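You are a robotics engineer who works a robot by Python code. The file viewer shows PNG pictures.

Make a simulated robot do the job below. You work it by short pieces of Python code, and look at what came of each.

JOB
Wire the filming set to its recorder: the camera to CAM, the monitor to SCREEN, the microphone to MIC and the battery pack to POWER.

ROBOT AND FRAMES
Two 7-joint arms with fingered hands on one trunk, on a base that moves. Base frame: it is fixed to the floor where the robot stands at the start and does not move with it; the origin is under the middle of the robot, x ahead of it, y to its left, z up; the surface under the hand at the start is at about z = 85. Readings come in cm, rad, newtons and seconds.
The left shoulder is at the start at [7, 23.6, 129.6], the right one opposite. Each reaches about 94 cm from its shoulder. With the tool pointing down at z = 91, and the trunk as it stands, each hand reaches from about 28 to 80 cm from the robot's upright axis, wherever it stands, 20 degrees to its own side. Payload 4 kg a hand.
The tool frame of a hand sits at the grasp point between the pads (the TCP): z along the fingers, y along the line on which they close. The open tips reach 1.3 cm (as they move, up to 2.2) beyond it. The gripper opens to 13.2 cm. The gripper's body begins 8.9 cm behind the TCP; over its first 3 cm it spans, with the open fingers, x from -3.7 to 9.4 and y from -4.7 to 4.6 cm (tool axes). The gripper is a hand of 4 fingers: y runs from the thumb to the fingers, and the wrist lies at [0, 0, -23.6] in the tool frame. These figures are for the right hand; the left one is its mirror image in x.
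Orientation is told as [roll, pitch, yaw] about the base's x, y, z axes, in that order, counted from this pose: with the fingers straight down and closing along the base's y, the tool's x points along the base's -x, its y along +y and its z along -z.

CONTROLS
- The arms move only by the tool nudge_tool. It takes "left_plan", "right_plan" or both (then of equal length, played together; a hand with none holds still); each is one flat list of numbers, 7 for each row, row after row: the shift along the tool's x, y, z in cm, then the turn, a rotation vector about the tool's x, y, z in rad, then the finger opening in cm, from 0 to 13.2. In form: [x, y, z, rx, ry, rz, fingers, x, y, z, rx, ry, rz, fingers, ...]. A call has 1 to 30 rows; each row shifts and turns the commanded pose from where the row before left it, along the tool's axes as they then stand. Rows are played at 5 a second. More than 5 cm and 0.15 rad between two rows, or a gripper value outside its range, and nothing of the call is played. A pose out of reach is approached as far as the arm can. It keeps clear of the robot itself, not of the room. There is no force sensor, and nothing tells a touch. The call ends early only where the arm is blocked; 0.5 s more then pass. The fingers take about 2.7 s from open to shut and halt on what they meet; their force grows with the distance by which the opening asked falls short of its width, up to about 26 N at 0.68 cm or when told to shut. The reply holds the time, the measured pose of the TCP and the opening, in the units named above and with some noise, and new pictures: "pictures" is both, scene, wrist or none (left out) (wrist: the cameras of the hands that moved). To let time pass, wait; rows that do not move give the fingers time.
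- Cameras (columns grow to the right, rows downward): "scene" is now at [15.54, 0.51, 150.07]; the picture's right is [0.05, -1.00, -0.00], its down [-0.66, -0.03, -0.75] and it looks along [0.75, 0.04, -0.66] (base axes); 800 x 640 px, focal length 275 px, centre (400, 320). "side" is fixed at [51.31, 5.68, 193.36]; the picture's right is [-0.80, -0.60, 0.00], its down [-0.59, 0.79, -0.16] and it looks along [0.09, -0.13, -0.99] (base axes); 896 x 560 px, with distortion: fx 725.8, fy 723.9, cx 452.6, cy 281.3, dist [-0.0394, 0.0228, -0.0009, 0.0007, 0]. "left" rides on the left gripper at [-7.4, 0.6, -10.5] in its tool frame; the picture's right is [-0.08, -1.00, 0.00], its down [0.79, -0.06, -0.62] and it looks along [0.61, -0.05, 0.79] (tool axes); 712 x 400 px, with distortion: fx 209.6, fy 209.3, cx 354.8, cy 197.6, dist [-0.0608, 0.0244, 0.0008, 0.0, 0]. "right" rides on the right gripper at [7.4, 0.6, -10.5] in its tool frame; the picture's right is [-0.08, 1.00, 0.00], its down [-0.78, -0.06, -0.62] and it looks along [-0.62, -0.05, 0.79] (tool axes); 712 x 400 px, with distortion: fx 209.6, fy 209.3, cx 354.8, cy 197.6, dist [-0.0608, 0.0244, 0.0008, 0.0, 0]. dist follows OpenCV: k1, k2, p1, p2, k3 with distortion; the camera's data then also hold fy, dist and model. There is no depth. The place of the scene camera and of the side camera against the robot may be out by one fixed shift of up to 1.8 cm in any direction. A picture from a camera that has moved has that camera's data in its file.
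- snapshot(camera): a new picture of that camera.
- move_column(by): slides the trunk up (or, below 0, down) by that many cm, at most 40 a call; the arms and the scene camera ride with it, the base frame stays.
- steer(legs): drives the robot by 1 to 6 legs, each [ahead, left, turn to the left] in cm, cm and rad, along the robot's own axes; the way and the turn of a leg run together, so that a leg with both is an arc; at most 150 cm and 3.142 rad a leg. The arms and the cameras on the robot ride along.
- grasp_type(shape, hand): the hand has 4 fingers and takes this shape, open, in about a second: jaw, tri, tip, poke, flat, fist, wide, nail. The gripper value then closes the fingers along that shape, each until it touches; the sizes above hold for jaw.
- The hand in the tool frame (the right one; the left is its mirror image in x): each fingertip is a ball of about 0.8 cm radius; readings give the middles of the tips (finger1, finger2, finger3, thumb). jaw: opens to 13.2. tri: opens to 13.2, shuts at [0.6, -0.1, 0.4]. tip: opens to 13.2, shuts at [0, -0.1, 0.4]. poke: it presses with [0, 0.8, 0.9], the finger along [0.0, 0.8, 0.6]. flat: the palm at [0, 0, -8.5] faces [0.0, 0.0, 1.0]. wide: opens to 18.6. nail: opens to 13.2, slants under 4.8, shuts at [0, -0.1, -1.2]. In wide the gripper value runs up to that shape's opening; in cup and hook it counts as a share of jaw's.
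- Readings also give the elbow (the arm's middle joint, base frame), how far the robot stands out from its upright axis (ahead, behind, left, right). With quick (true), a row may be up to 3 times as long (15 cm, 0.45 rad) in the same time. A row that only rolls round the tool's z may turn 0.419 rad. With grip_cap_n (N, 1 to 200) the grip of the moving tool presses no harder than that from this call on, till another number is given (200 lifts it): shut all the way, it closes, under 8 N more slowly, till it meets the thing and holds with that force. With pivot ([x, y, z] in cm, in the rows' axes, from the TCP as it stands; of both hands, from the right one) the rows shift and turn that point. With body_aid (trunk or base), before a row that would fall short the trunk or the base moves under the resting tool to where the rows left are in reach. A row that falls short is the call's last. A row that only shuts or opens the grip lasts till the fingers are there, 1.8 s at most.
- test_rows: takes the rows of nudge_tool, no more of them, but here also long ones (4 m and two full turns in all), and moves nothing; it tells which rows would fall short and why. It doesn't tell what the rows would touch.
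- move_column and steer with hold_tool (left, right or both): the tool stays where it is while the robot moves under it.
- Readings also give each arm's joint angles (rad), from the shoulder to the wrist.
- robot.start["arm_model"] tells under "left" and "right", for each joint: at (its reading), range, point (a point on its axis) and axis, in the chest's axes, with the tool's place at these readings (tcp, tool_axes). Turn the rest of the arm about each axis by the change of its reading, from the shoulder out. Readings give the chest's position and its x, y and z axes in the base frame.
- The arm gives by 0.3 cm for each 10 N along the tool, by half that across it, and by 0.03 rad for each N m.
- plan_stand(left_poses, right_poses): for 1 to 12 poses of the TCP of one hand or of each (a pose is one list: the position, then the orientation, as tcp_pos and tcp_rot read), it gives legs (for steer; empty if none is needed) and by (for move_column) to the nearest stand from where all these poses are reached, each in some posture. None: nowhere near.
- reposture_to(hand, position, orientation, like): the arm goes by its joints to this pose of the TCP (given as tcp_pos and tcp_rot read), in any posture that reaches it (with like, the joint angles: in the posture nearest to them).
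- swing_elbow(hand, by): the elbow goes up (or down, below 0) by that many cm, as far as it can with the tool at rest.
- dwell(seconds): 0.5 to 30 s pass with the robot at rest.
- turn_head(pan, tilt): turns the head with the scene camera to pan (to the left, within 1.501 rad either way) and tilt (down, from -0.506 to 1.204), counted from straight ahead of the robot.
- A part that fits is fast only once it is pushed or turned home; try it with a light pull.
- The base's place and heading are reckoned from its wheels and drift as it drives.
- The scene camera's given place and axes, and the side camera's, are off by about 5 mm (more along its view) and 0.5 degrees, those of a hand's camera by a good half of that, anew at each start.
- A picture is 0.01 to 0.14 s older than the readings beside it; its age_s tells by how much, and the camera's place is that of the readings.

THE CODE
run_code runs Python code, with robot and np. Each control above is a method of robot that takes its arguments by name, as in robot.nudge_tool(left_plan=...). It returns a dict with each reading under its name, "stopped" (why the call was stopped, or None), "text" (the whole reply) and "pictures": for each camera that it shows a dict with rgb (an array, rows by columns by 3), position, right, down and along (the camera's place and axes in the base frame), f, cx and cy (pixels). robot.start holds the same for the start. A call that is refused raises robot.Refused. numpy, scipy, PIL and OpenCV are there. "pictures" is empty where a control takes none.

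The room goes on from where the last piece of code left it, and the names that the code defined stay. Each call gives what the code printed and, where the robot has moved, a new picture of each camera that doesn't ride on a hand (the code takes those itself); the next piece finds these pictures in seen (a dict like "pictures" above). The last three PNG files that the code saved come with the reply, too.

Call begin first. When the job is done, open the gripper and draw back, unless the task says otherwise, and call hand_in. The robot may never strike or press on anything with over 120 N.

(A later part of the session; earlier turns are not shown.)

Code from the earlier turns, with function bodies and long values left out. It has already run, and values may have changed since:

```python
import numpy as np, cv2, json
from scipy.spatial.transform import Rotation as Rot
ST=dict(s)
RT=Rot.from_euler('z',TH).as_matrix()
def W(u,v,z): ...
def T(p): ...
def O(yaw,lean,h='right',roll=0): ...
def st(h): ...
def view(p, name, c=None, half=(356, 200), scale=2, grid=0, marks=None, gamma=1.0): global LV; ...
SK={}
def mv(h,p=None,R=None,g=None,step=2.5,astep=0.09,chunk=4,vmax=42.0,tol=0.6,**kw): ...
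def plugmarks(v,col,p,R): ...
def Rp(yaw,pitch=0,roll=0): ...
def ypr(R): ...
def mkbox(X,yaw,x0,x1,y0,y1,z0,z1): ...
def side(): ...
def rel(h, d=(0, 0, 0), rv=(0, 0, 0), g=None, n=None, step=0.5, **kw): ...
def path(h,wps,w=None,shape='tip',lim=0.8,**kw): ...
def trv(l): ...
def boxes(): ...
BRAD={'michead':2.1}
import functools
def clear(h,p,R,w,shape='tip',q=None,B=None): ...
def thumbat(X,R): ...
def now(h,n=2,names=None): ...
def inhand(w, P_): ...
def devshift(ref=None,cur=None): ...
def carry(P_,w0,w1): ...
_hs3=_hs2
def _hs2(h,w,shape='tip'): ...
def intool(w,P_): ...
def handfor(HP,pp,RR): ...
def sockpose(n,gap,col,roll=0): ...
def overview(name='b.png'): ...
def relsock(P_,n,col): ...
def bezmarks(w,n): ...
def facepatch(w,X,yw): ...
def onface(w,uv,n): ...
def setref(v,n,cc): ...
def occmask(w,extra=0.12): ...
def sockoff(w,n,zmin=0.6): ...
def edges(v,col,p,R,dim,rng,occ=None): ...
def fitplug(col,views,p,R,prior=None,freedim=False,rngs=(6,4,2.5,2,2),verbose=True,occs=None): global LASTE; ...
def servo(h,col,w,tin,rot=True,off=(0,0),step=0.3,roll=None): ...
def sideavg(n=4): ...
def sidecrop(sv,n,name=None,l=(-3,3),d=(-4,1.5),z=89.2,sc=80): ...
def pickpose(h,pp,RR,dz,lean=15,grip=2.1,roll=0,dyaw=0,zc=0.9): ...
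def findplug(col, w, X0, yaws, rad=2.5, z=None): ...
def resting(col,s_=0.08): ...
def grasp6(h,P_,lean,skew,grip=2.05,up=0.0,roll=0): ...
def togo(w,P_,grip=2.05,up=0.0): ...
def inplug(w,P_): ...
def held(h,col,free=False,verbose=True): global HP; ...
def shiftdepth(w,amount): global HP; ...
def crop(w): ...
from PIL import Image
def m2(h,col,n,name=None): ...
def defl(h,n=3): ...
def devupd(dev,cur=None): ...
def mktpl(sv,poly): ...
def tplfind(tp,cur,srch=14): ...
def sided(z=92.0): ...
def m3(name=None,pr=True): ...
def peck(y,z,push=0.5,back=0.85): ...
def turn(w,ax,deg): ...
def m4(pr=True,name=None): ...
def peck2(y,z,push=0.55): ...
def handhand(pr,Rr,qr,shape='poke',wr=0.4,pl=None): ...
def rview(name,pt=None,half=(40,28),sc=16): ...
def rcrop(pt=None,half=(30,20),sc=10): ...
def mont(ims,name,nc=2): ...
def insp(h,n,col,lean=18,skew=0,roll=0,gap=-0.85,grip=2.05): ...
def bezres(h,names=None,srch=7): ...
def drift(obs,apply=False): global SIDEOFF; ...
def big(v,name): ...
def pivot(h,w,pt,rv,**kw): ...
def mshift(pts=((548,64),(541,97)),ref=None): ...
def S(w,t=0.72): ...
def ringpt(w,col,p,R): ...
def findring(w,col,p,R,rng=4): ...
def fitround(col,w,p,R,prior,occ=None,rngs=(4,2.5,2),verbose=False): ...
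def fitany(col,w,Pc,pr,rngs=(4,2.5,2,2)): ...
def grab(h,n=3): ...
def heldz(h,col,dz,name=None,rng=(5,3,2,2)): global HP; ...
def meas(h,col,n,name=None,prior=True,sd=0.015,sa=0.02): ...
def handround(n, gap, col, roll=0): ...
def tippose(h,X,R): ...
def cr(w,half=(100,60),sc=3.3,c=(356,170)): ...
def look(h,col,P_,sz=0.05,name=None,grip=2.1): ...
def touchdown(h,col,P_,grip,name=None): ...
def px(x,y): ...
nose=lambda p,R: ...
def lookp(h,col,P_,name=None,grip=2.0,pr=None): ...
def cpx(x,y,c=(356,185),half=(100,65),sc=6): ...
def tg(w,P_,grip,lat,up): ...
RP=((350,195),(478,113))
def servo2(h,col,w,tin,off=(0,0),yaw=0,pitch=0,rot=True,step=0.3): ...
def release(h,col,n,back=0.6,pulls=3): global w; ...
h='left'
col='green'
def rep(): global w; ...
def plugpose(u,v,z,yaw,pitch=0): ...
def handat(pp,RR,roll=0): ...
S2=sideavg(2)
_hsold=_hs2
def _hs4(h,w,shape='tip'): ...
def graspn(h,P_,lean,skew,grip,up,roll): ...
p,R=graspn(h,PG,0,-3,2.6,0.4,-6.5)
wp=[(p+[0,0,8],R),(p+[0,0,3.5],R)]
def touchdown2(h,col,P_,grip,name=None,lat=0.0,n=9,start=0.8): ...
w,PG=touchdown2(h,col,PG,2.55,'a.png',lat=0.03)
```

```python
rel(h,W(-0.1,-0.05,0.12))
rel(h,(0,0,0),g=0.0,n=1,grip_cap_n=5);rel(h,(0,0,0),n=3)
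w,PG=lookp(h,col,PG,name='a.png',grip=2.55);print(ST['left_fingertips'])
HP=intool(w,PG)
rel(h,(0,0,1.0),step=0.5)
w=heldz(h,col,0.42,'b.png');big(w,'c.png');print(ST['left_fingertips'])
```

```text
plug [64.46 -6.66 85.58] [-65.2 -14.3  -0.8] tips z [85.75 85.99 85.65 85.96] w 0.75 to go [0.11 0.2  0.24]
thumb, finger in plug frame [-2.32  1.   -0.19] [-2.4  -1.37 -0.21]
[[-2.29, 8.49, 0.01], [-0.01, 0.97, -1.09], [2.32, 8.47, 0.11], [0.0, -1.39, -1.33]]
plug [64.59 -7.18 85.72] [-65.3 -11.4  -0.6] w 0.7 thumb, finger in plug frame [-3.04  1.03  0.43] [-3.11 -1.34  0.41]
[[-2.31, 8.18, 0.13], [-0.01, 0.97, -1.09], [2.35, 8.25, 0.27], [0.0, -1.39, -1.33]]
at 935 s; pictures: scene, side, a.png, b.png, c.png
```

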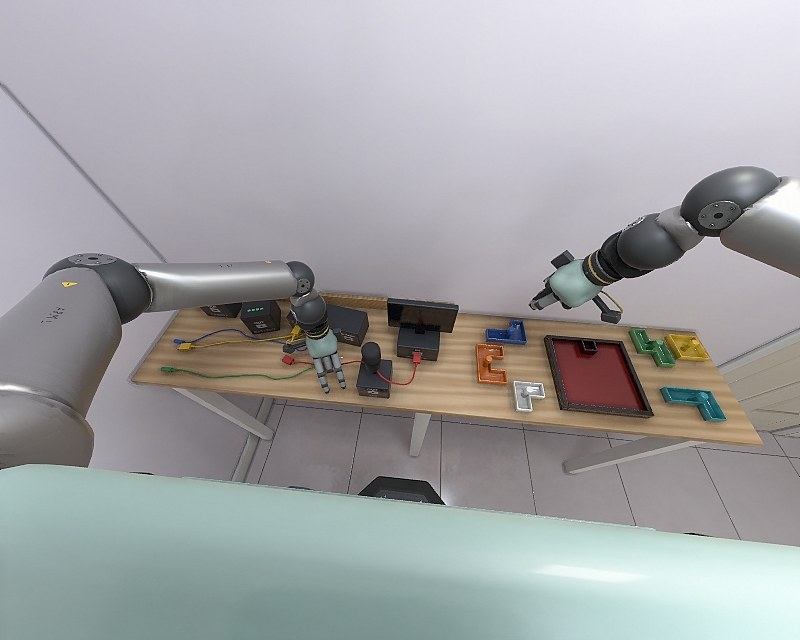

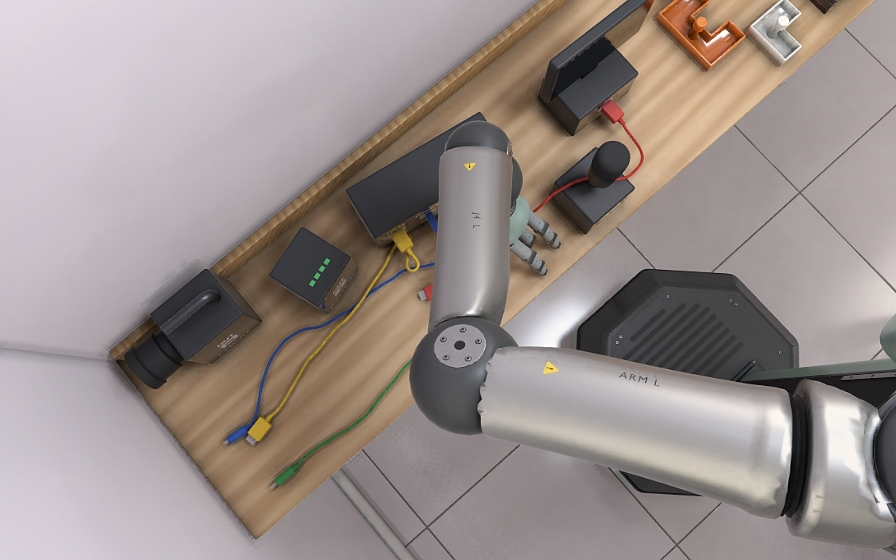

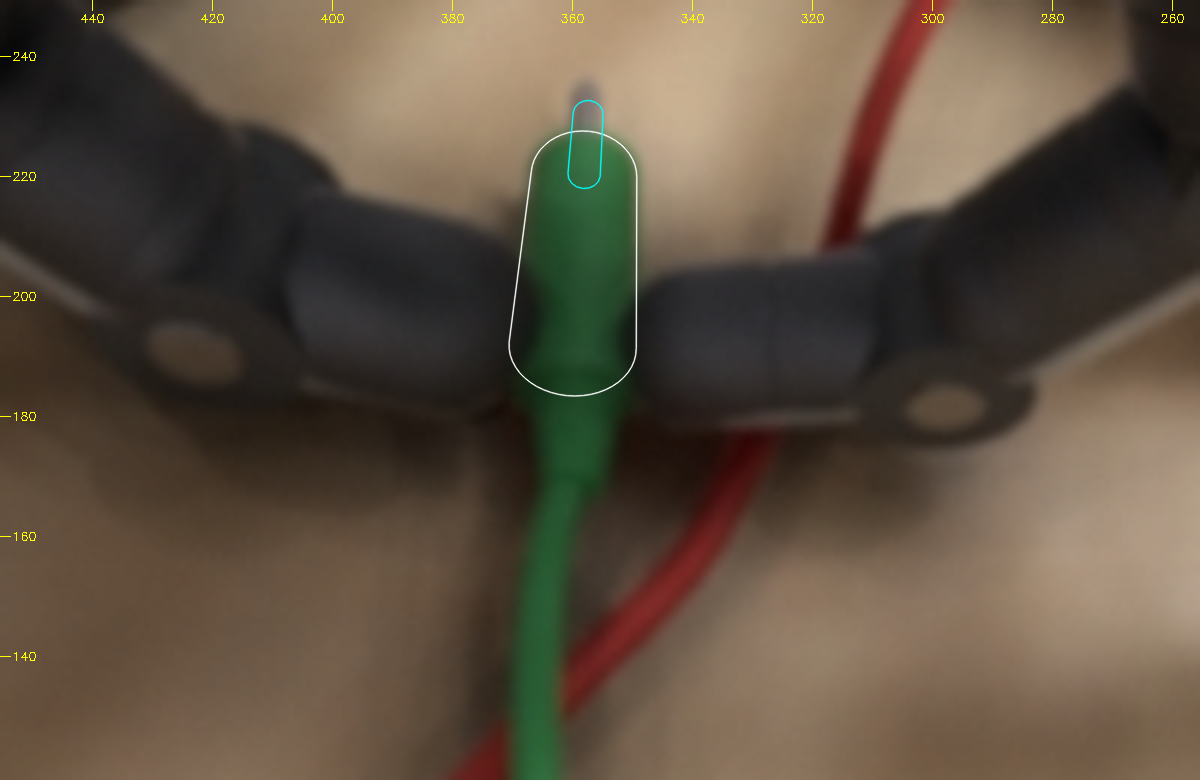

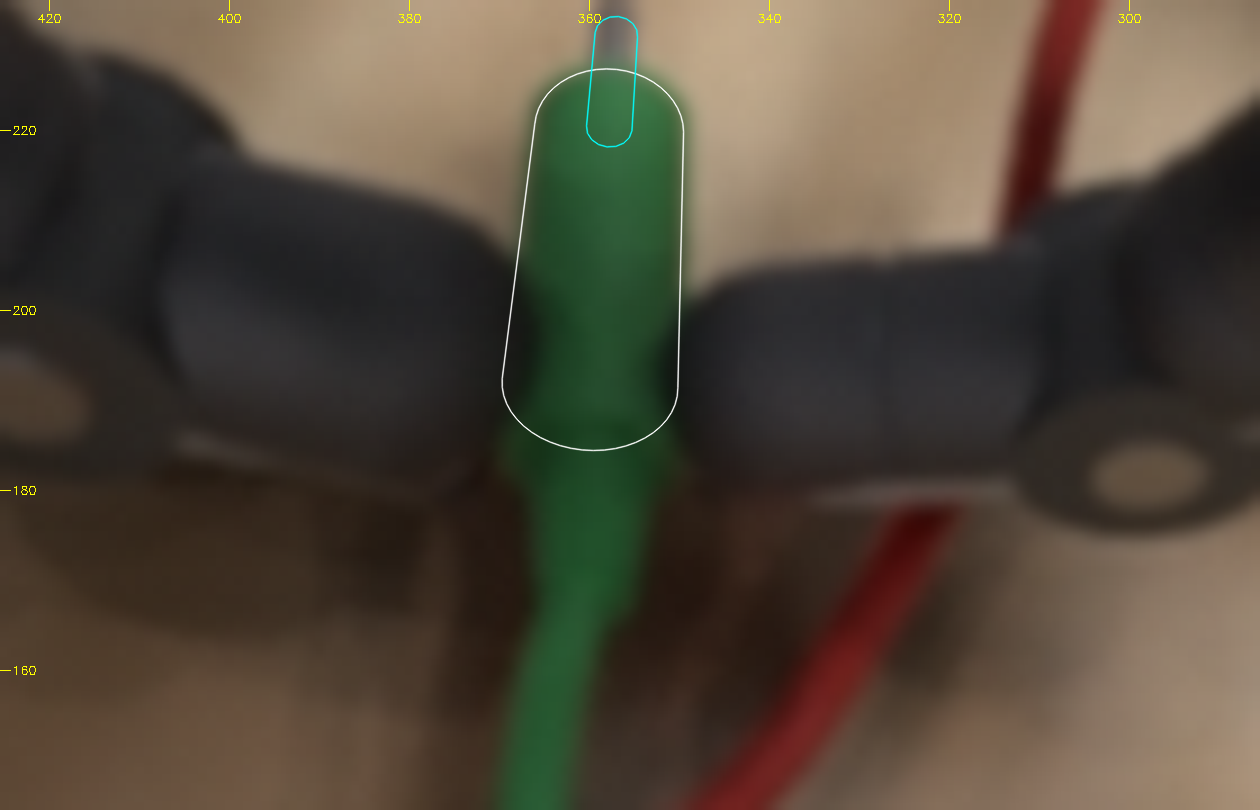

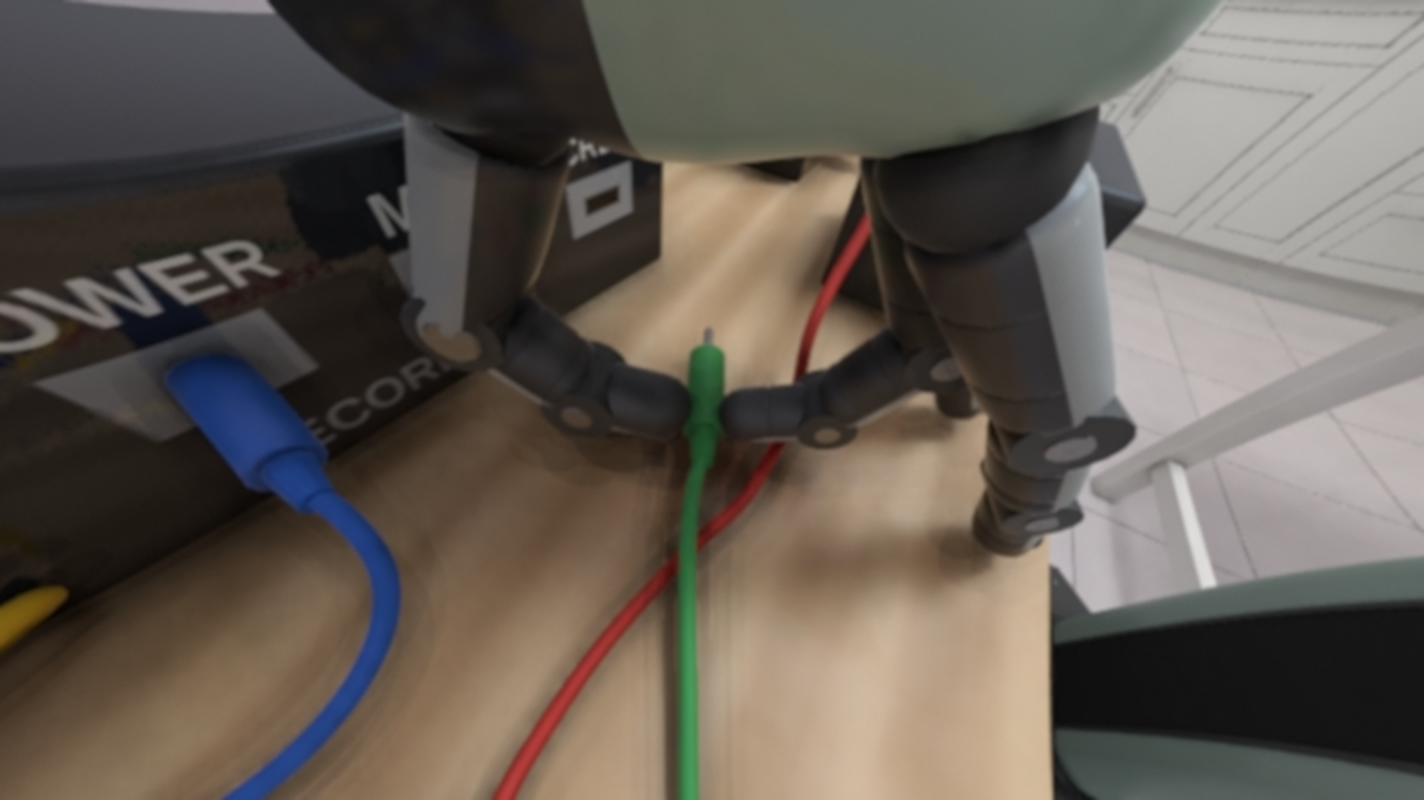

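```python
ims=[]
def cc(w,c=(357,203),half=(32,42),sc=9,gamma=0.75,marks=None): return view(w,None,c,half,sc,0,gamma=gamma,marks=marks)
ims.append(cc(w))
for cap in (10,16,22):
    rel(h,(0,0,0),g=0.0,n=4,grip_cap_n=cap);w=grab(h,3);print(cap,ST['left_width'],ST['left_fingertips']);ims.append(cc(w))
Image.fromarray(np.hstack(ims)).save('a.png')
```

```text
10 0.56 [[-2.4, 7.81, 0.47], [0.02, 0.9, -1.06], [2.3, 7.85, 0.31], [0.0, -1.39, -1.33]]
16 0.45 [[-2.4, 7.81, 0.47], [0.02, 0.9, -1.06], [2.3, 7.85, 0.31], [0.05, -1.32, -1.32]]
22 0.32 [[-2.4, 7.81, 0.47], [0.02, 0.9, -1.06], [2.3, 7.85, 0.31], [0.05, -1.32, -1.32]]
at 939 s; pictures: scene, side
```

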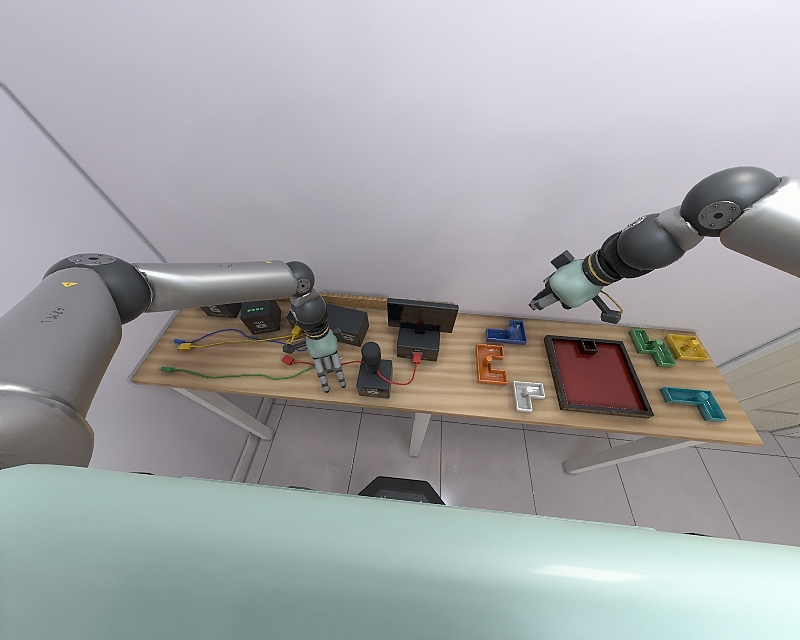

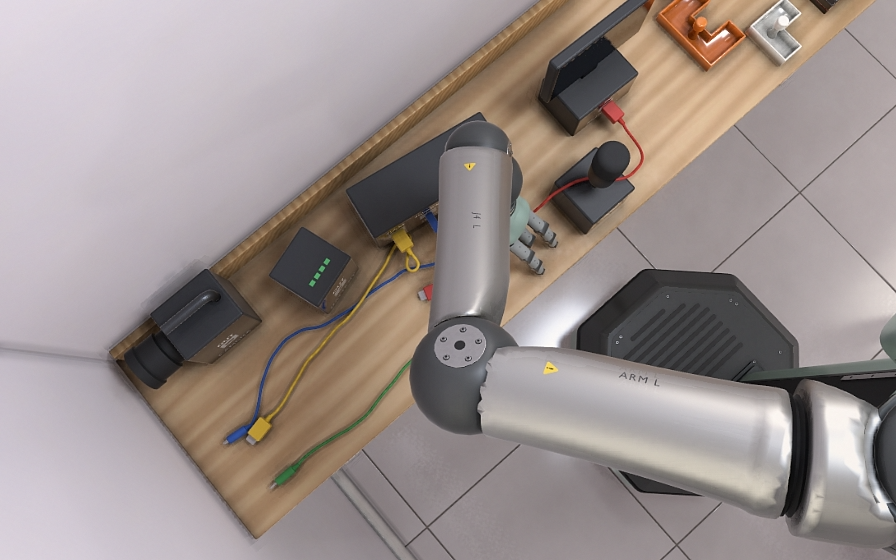

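```python
im=np.hstack(ims);print(im.shape)
Image.fromarray(im).resize((1536,504)).save('b.png')
Image.fromarray(cc(w,half=(45,42),sc=10)).save('c.png')
```

```text
(756, 2304, 3)
at 939 s; pictures: b.png, c.png
```

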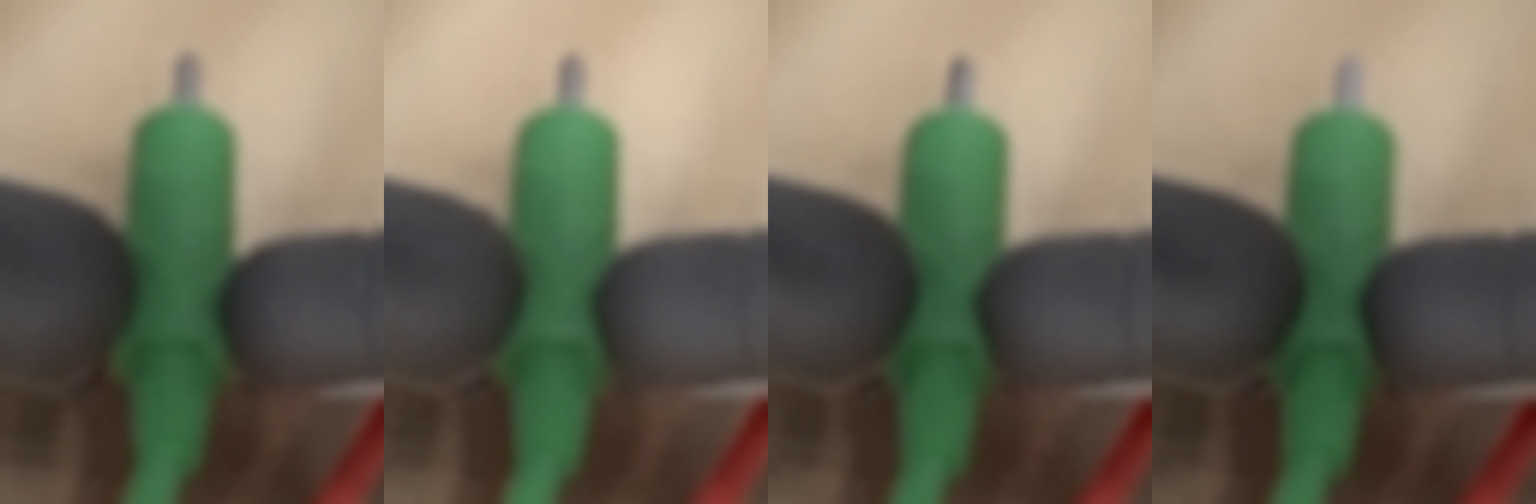

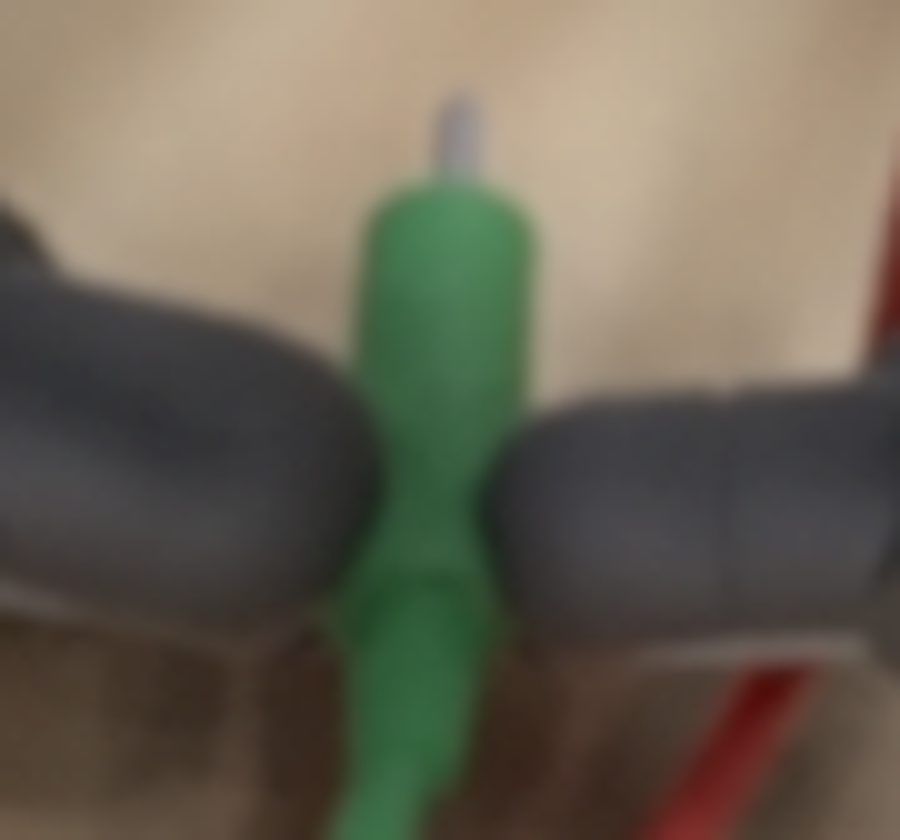

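```python
rel(h,(0,0,0),g=0.0,n=2,grip_cap_n=14)
rel(h,W(0,0,2.5),step=0.6)
def heldn(h,col,dz,name=None,grip=None,sp=0.02,rng=(4,2.5,2,2)):
    global HP
    w=grab(h);m=(w['tips'][1]+w['tips'][3])/2;Rt=w['R']@(np.diag([1.,-1,-1]) if h=='left' else np.diag([-1.,1,-1]))
    Pc=(w['p']+w['R']@HP[0],w['R']@HP[1]) if grip is None else (m+Rt@np.array([grip,0,-dz]),Rt)
    pr=lambda pp,RR:np.r_[((m-pp)@Rt[:,2]+(m-pp)@RR[:,0]*-(RR[:,0]@Rt[:,2])-dz)/0.02,(RR[:,0]@Rt[:,2])/sp,(RR[:,0]@Rt[:,1])/0.2]
    P_=fitany(col,w,Pc,pr,rng);w['P']=P_;HP=intool(w,P_);print('plug',T(P_[0]).round(2),ypr(P_[1]).round(1),'in hand yaw,pitch',np.degrees([P_[1][:,0]@Rt[:,1],P_[1][:,0]@Rt[:,2]]).round(1),'w',ST[h+'_width'],end=' ');inplug(w,P_)
    w['mk']=plugmarks(w,col,*P_)
    if name: Image.fromarray(cc(w,half=(45,42),sc=10,marks=w['mk'])).save(name)
    return w
w=heldn(h,col,0.47,'a.png',grip=2.45)
w=heldn(h,col,0.47,'b.png',sp=0.2)
for roll in (-10,-5,0,5):
  for gap in (-0.9,-1.35):
    p,R=handround('MIC',gap,col,roll);B=boxes();B['blue']=mkbox(*SK['POWER'],-4,0,0,0,89,89);BRAD['blue']=0.57
    print(roll,gap,{k:round(float(v),2) for k,v in clear(h,p,R,0.6,'nailheld',B=B).items() if v<1})
```

```text
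plug [64.29 -6.77 88.8 ] [-64.9   1.6  -6.3] in hand yaw,pitch [1.8 1.8] w 0.35 thumb, finger in plug frame [-2.27  0.97  0.6 ] [-2.38 -1.25  0.34]
plug [64.29 -6.77 88.81] [-65.2   2.1  -6.3] in hand yaw,pitch [1.5 2.3] w 0.35 thumb, finger in plug frame [-2.27  0.96  0.6 ] [-2.36 -1.26  0.34]
-10 -0.9 {('f3', 'rec'): -0.37, ('thtip', 'blue'): 0.26, ('th', 'blue'): -0.11}
-10 -1.35 {('th', 'rec'): 0.93, ('f3', 'rec'): -0.82, ('thtip', 'blue'): 0.26, ('th', 'blue'): -0.11}
-5 -0.9 {('f3', 'rec'): -0.43, ('thtip', 'blue'): 0.39, ('th', 'blue'): 0.21}
-5 -1.35 {('th', 'rec'): 0.94, ('f3', 'rec'): -0.88, ('thtip', 'blue'): 0.38, ('th', 'blue'): 0.21}
0 -0.9 {('f3', 'rec'): -0.49, ('thtip', 'blue'): 0.58, ('th', 'blue'): 0.56}
0 -1.35 {('th', 'rec'): 0.95, ('f3', 'rec'): -0.94, ('thtip', 'blue'): 0.57, ('th', 'blue'): 0.56}
5 -0.9 {('f3', 'rec'): -0.51, ('thtip', 'blue'): 0.81, ('th', 'blue'): 0.81}
5 -1.35 {('f3', 'rec'): -0.94, ('thtip', 'blue'): 0.81, ('th', 'blue'): 0.81}
at 942 s; pictures: scene, side, a.png, b.png
```

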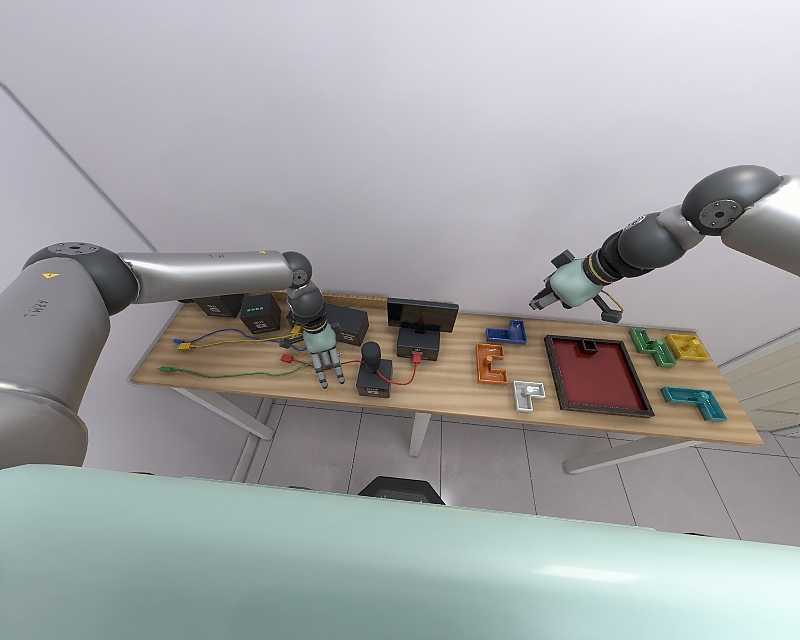

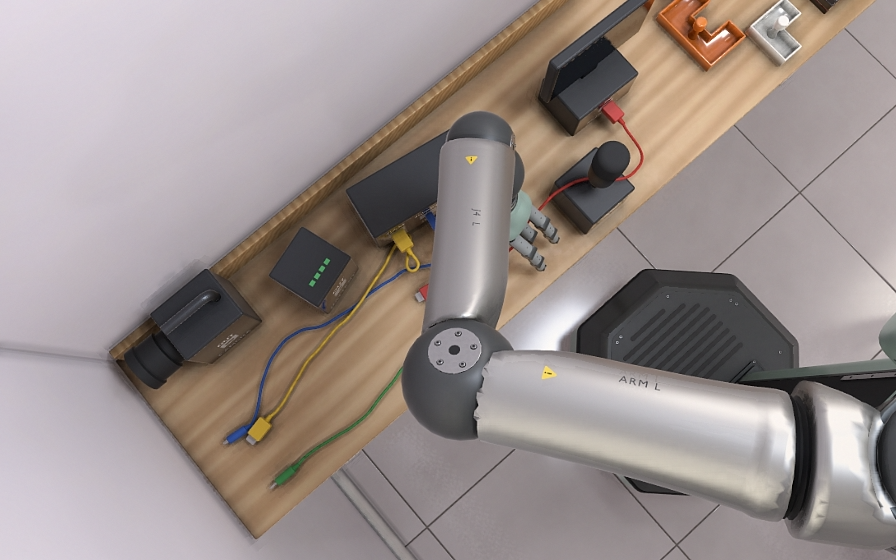

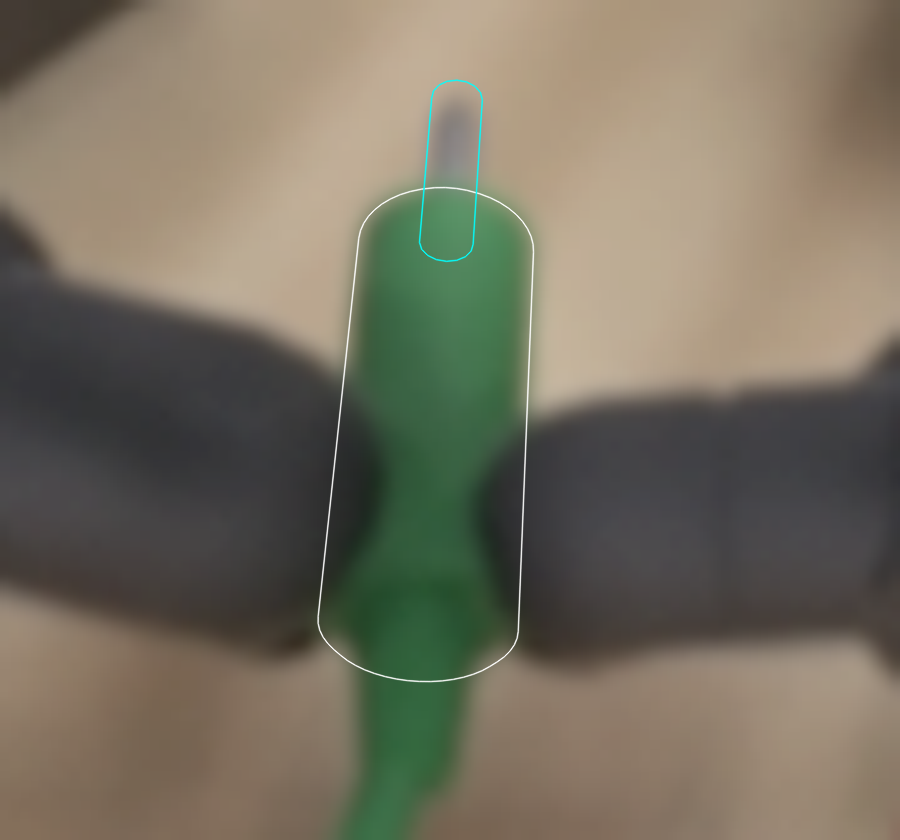

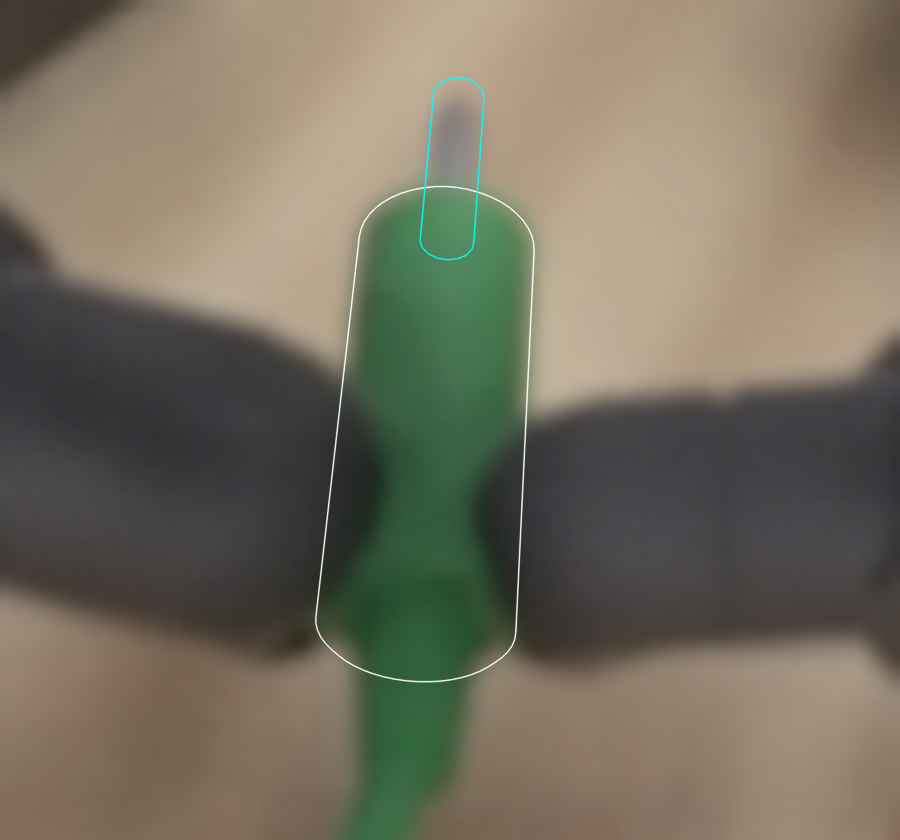

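```python
w=heldn(h,col,0.52)
def boxes2():
    B=_boxes1()
    for n in PLUGGED:
        if n in('POWER','MIC','BAT','MICD'): B['p'+n]=mkbox(*SK[n],-4,0,0,0,89,89);BRAD['p'+n]=0.57
        else: B['p'+n]=mkbox(*SK[n],-3,0,-1,1,88.43,89.57)
    return B
if '_boxes1' not in globals(): _boxes1=boxes
boxes=boxes2;PLUGGED=['CAM','POWER','MON']
pp,RR=sockpose('MIC',1.3,col)
wp=[handat(*plugpose(63.8,-6,92.5,-60),-4),handat(*plugpose(66,-4,94,-30),-1),handat(pp+[0,0,4],RR,2),handat(pp,RR,2)]
print(path(h,wp,w=0.6,shape='nailheld'))
```

```text
plug [64.29 -6.81 88.76] [-64.8   1.9  -6.3] in hand yaw,pitch [1.9 2.1] w 0.35 thumb, finger in plug frame [-2.3   0.97  0.65] [-2.41 -1.25  0.39]
clear left [] jmargin 0.17
every row is in reach
True
at 943 s; pictures: scene, side
```

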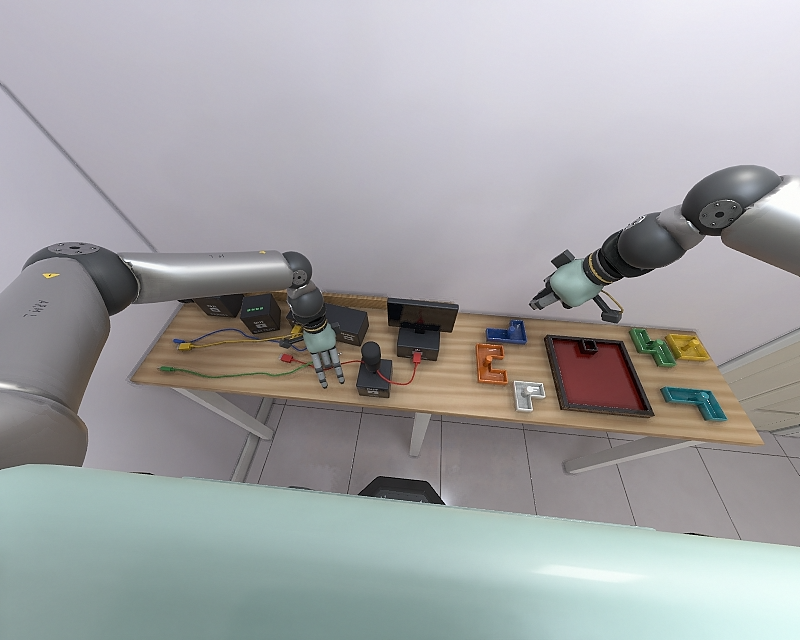

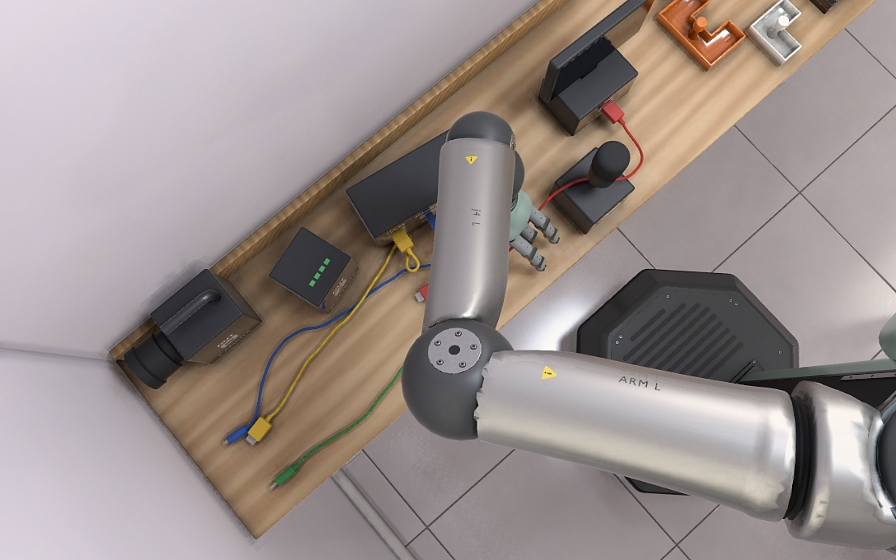

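```python
for i,a in enumerate(wp):
    mv(h,*a,step=0.9,astep=0.06)
st(h)
w=heldn(h,col,0.52)
w=meas(h,col,'MIC');Image.fromarray(cc(w,c=(357,220),half=(60,42),sc=10,marks=w['mk'])).save('a.png');big(w,'b.png')
```

```text
left uvz [65.53 -2.95 88.2 ] yaw -11.2 lean -2.2 roll 2.1 w 0.35 elbow [ 49.  15. 132.] q [1.227, 0.684, -1.751, 1.485, -1.199, -0.243, 0.588] chest [ 15.5 -28.8 141.7]
plug [68.02 -2.97 88.97] [-12.8   1.    2.3] in hand yaw,pitch [-1.7  3.2] w 0.35 thumb, finger in plug frame [-2.35  0.85  0.64] [-2.33 -1.37  0.39]
tip [-1.17 -0.02 -0.03] s -1.21 ypr [-2.6  2.3  2.3] | off [0.09 0.15] q 0.98 | in hand [ 0.04 -0.    0.04] [ 0.9  1.3 -0. ] | tcp in -5.00 w 0.35
at 953 s; pictures: scene, side, a.png, b.png
```

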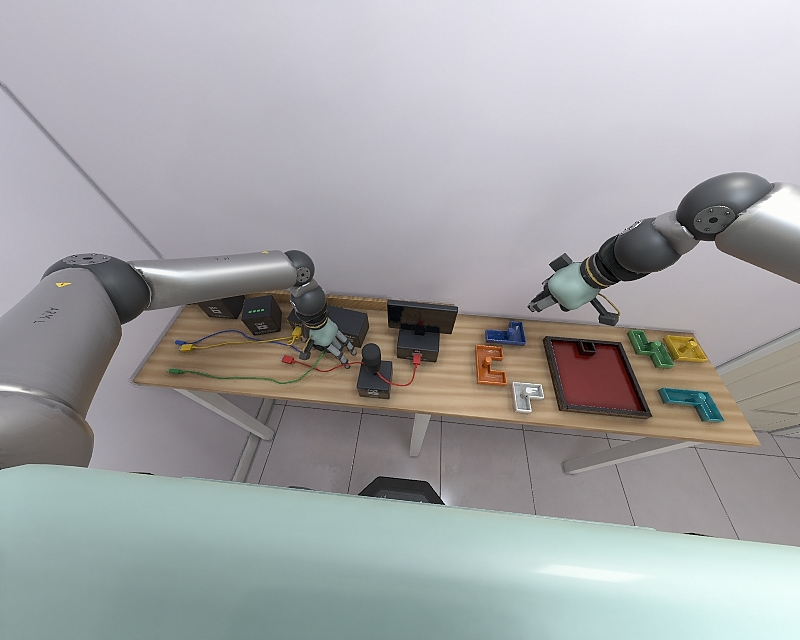

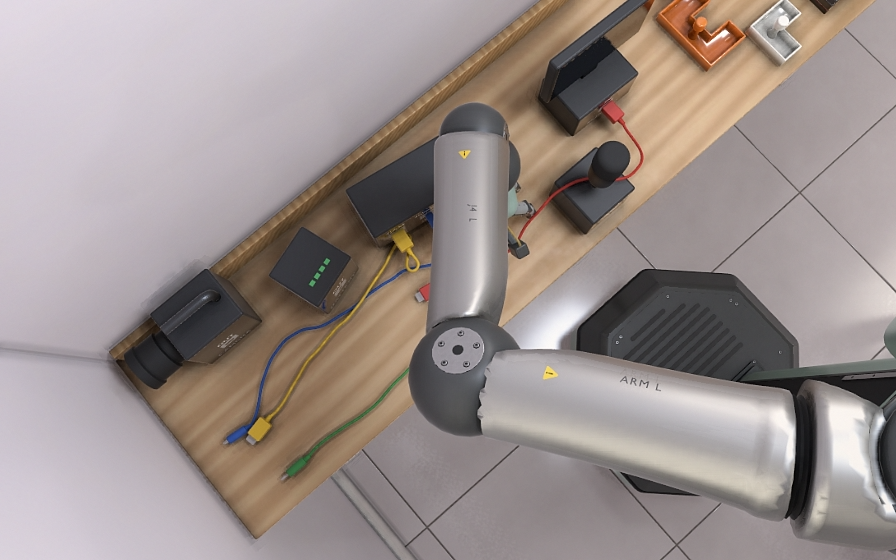

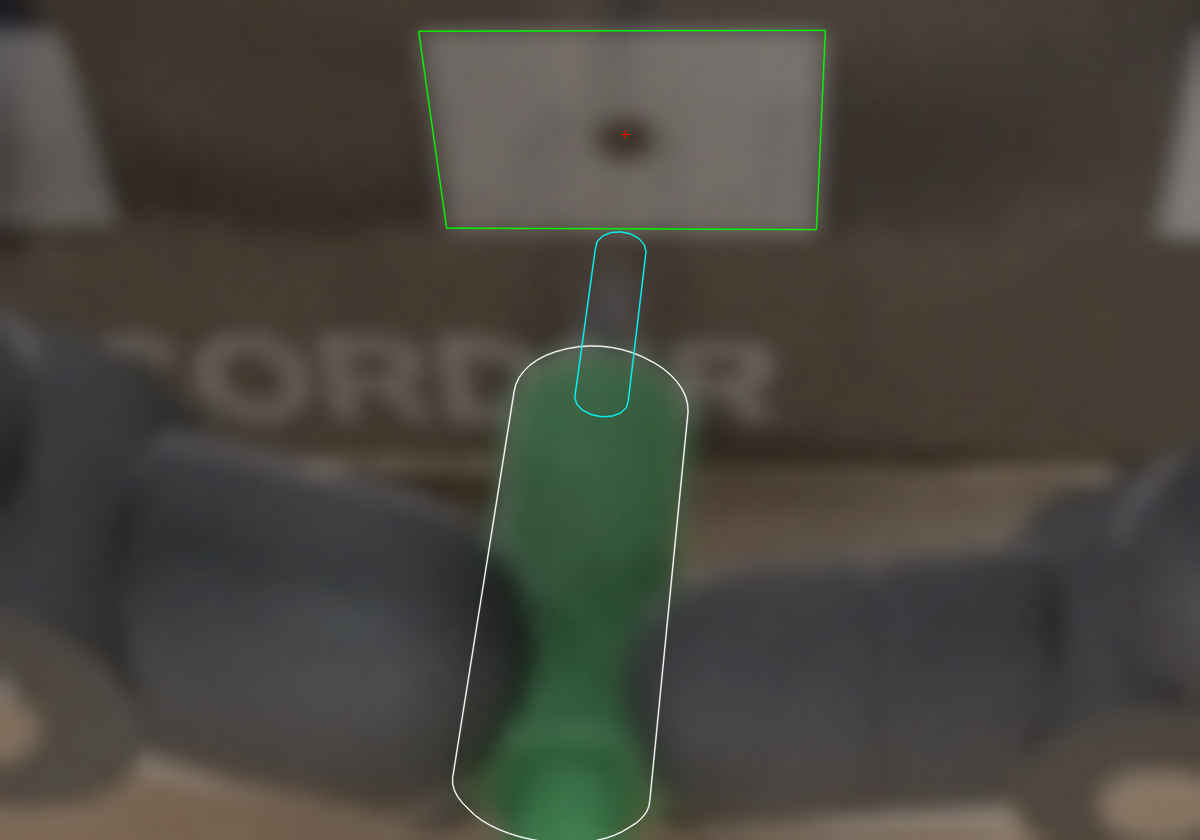

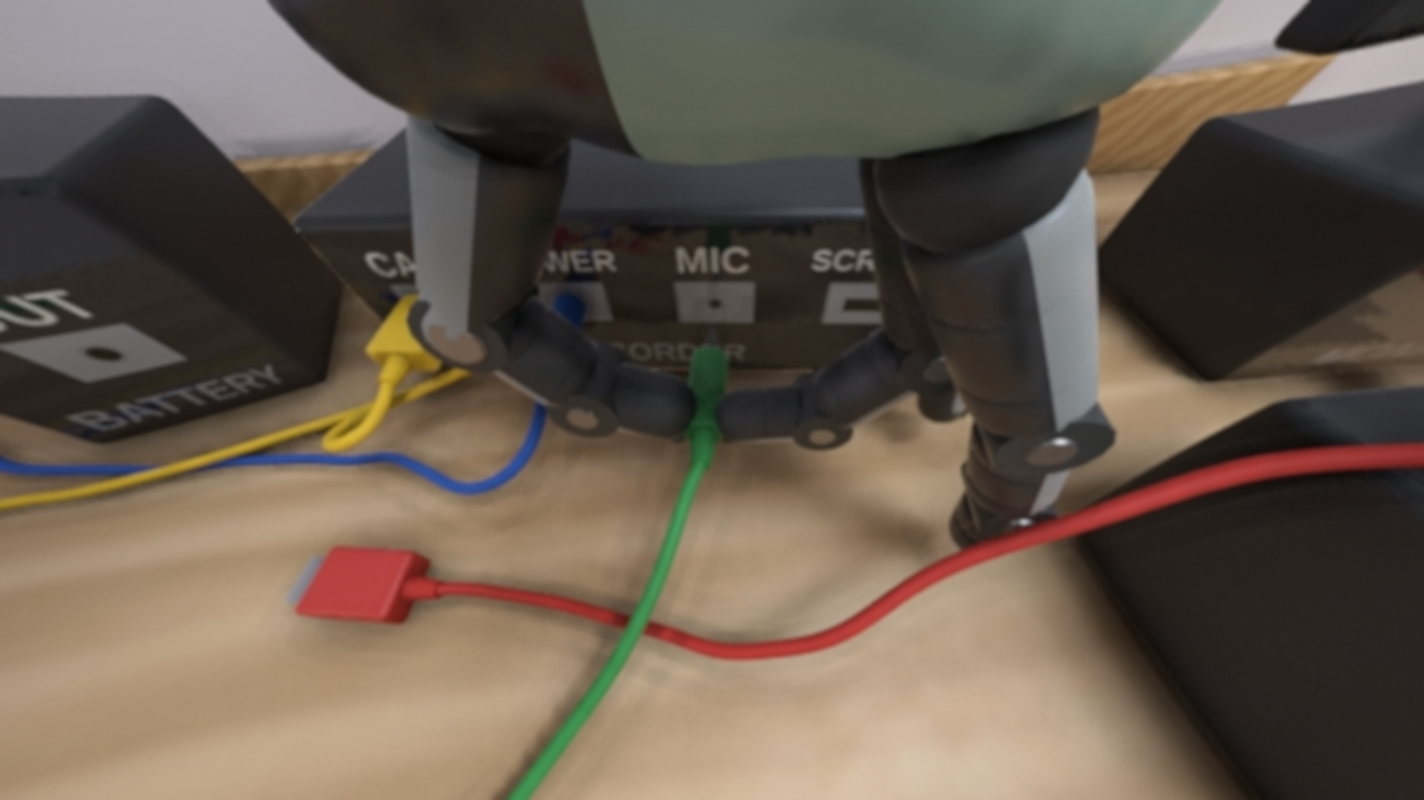

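```python
def show(w,name,half=(60,42),c=(357,220),marks=True): Image.fromarray(cc(w,c=c,half=half,sc=10,marks=w['mk'] if marks else None)).save(name)
def hrel(h,w):
    Rt=w['R']@(np.diag([1.,-1,-1]) if h=='left' else np.diag([-1.,1,-1]));return (Rot.from_matrix(w['Rs'].T@Rt).as_euler('ZYX',degrees=True)*[1,-1,1]).round(1)
def clr(h,w,shape,wd=0.6,lim=0.8): return {k:round(float(v),2) for k,v in clear(h,w['p'],w['R'],wd,shape).items() if v<lim}
Rs=w['Rs'];w=heldn(h,col,0.52,sp=0.01);w=meas(h,col,'MIC')
servo2(h,col,w,-0.35,off=(0,0.06),yaw=-3,pitch=2);w=meas(h,col,'MIC');print(hrel(h,w),clr(h,w,'nailheld'));show(w,'a.png')
servo2(h,col,w,-0.05,off=(0,0.06),rot=False);w=meas(h,col,'MIC');show(w,'b.png',marks=False)
for i in range(2):
    rel(h,Rs[:,0]*0.2);w=meas(h,col,'MIC')
print(hrel(h,w),clr(h,w,'nailheld'),mshift(RP,S2));show(w,'c.png',marks=False)
```

```text
plug [68.   -2.93 88.89] [-12.6  -1.4   2.3] in hand yaw,pitch [-1.6  0.8] w 0.35 thumb, finger in plug frame [-2.35  0.85  0.64] [-2.32 -1.37  0.39]
tip [-1.13 -0.03 -0.06] s -1.21 ypr [-3.3  2.7  2.3] | off [0.07 0.15] q 0.98 | in hand [ 0.1  -0.02  0.09] [0.1 4.  0. ] | tcp in -4.99 w 0.35
tip [-0.37  0.06 -0.01] s -0.38 ypr [-0.1  2.4  2. ] | off [-0.09  0.15] q 0.97 | in hand [0.11 0.01 0.1 ] [ 2.8  4.2 -0.1] | tcp in -4.25 w 0.35
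[-1.1 -2.7  2. ] {('thtip', 'pPOWER'): 0.75, ('th', 'pPOWER'): 0.75}
tip [-0.11 -0.04 -0.02] s -0.13 ypr [-0.9  0.1  2.2] | off [-0.    0.18] q 0.96 | in hand [0.05 0.01 0.05] [ 2.   2.  -0.1] | tcp in -3.93 w 0.35
tip [ 0.1  -0.16 -0.05] s 0.06 ypr [-1.  -0.3  2. ] | off [-0.02  0.07] q 0.96 | in hand [ 0.03 -0.    0.03] [ 1.8  1.6 -0. ] | tcp in -3.70 w 0.35
tip [ 0.24 -0.02 -0.01] s 0.23 ypr [-0.2 -1.   2.2] | off [0.02 0.06] q 0.96 | in hand [0.01 0.06 0.02] [ 2.5  0.9 -0. ] | tcp in -3.54 w 0.35
Traceback (most recent call last):
  File "code185", line 10, in <module>
    print(hrel(h,w),clr(h,w,'nailheld'),mshift(RP,S2));show(w,'c.png',marks=False)
                                        ~~~~~~^^^^^^^
  File "code120", line 5, in mshift
    c=snap('side');return [(track(ref or S1['side'],c,p,(7,7))*.145).round(2).tolist() for p in pts]
                            ~~~~~^^^^^^^^^^^^^^^^^^^^^^^^^^^^^
  File "code33", line 6, in track
    cc,M=cv2.findTransformECC(t,gb,M,cv2.MOTION_TRANSLATION,(3,100,1e-5),None,1);return M[:,2]-[x0,y0]
         ~~~~~~~~~~~~~~~~~~~~^^^^^^^^^^^^^^^^^^^^^^^^^^^^^^^^^^^^^^^^^^^^^^^^^^^
cv2.error: OpenCV(4.12.0) /io/opencv/modules/video/src/ecc.cpp:589: error: (-7:Iterations do not converge) The algorithm stopped before its convergence. The correlation is going to be minimized. Images may be uncorrelated or non-overlapped in function 'findTransformECC'
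at 959 s; pictures: scene, side, a.png, b.png
```

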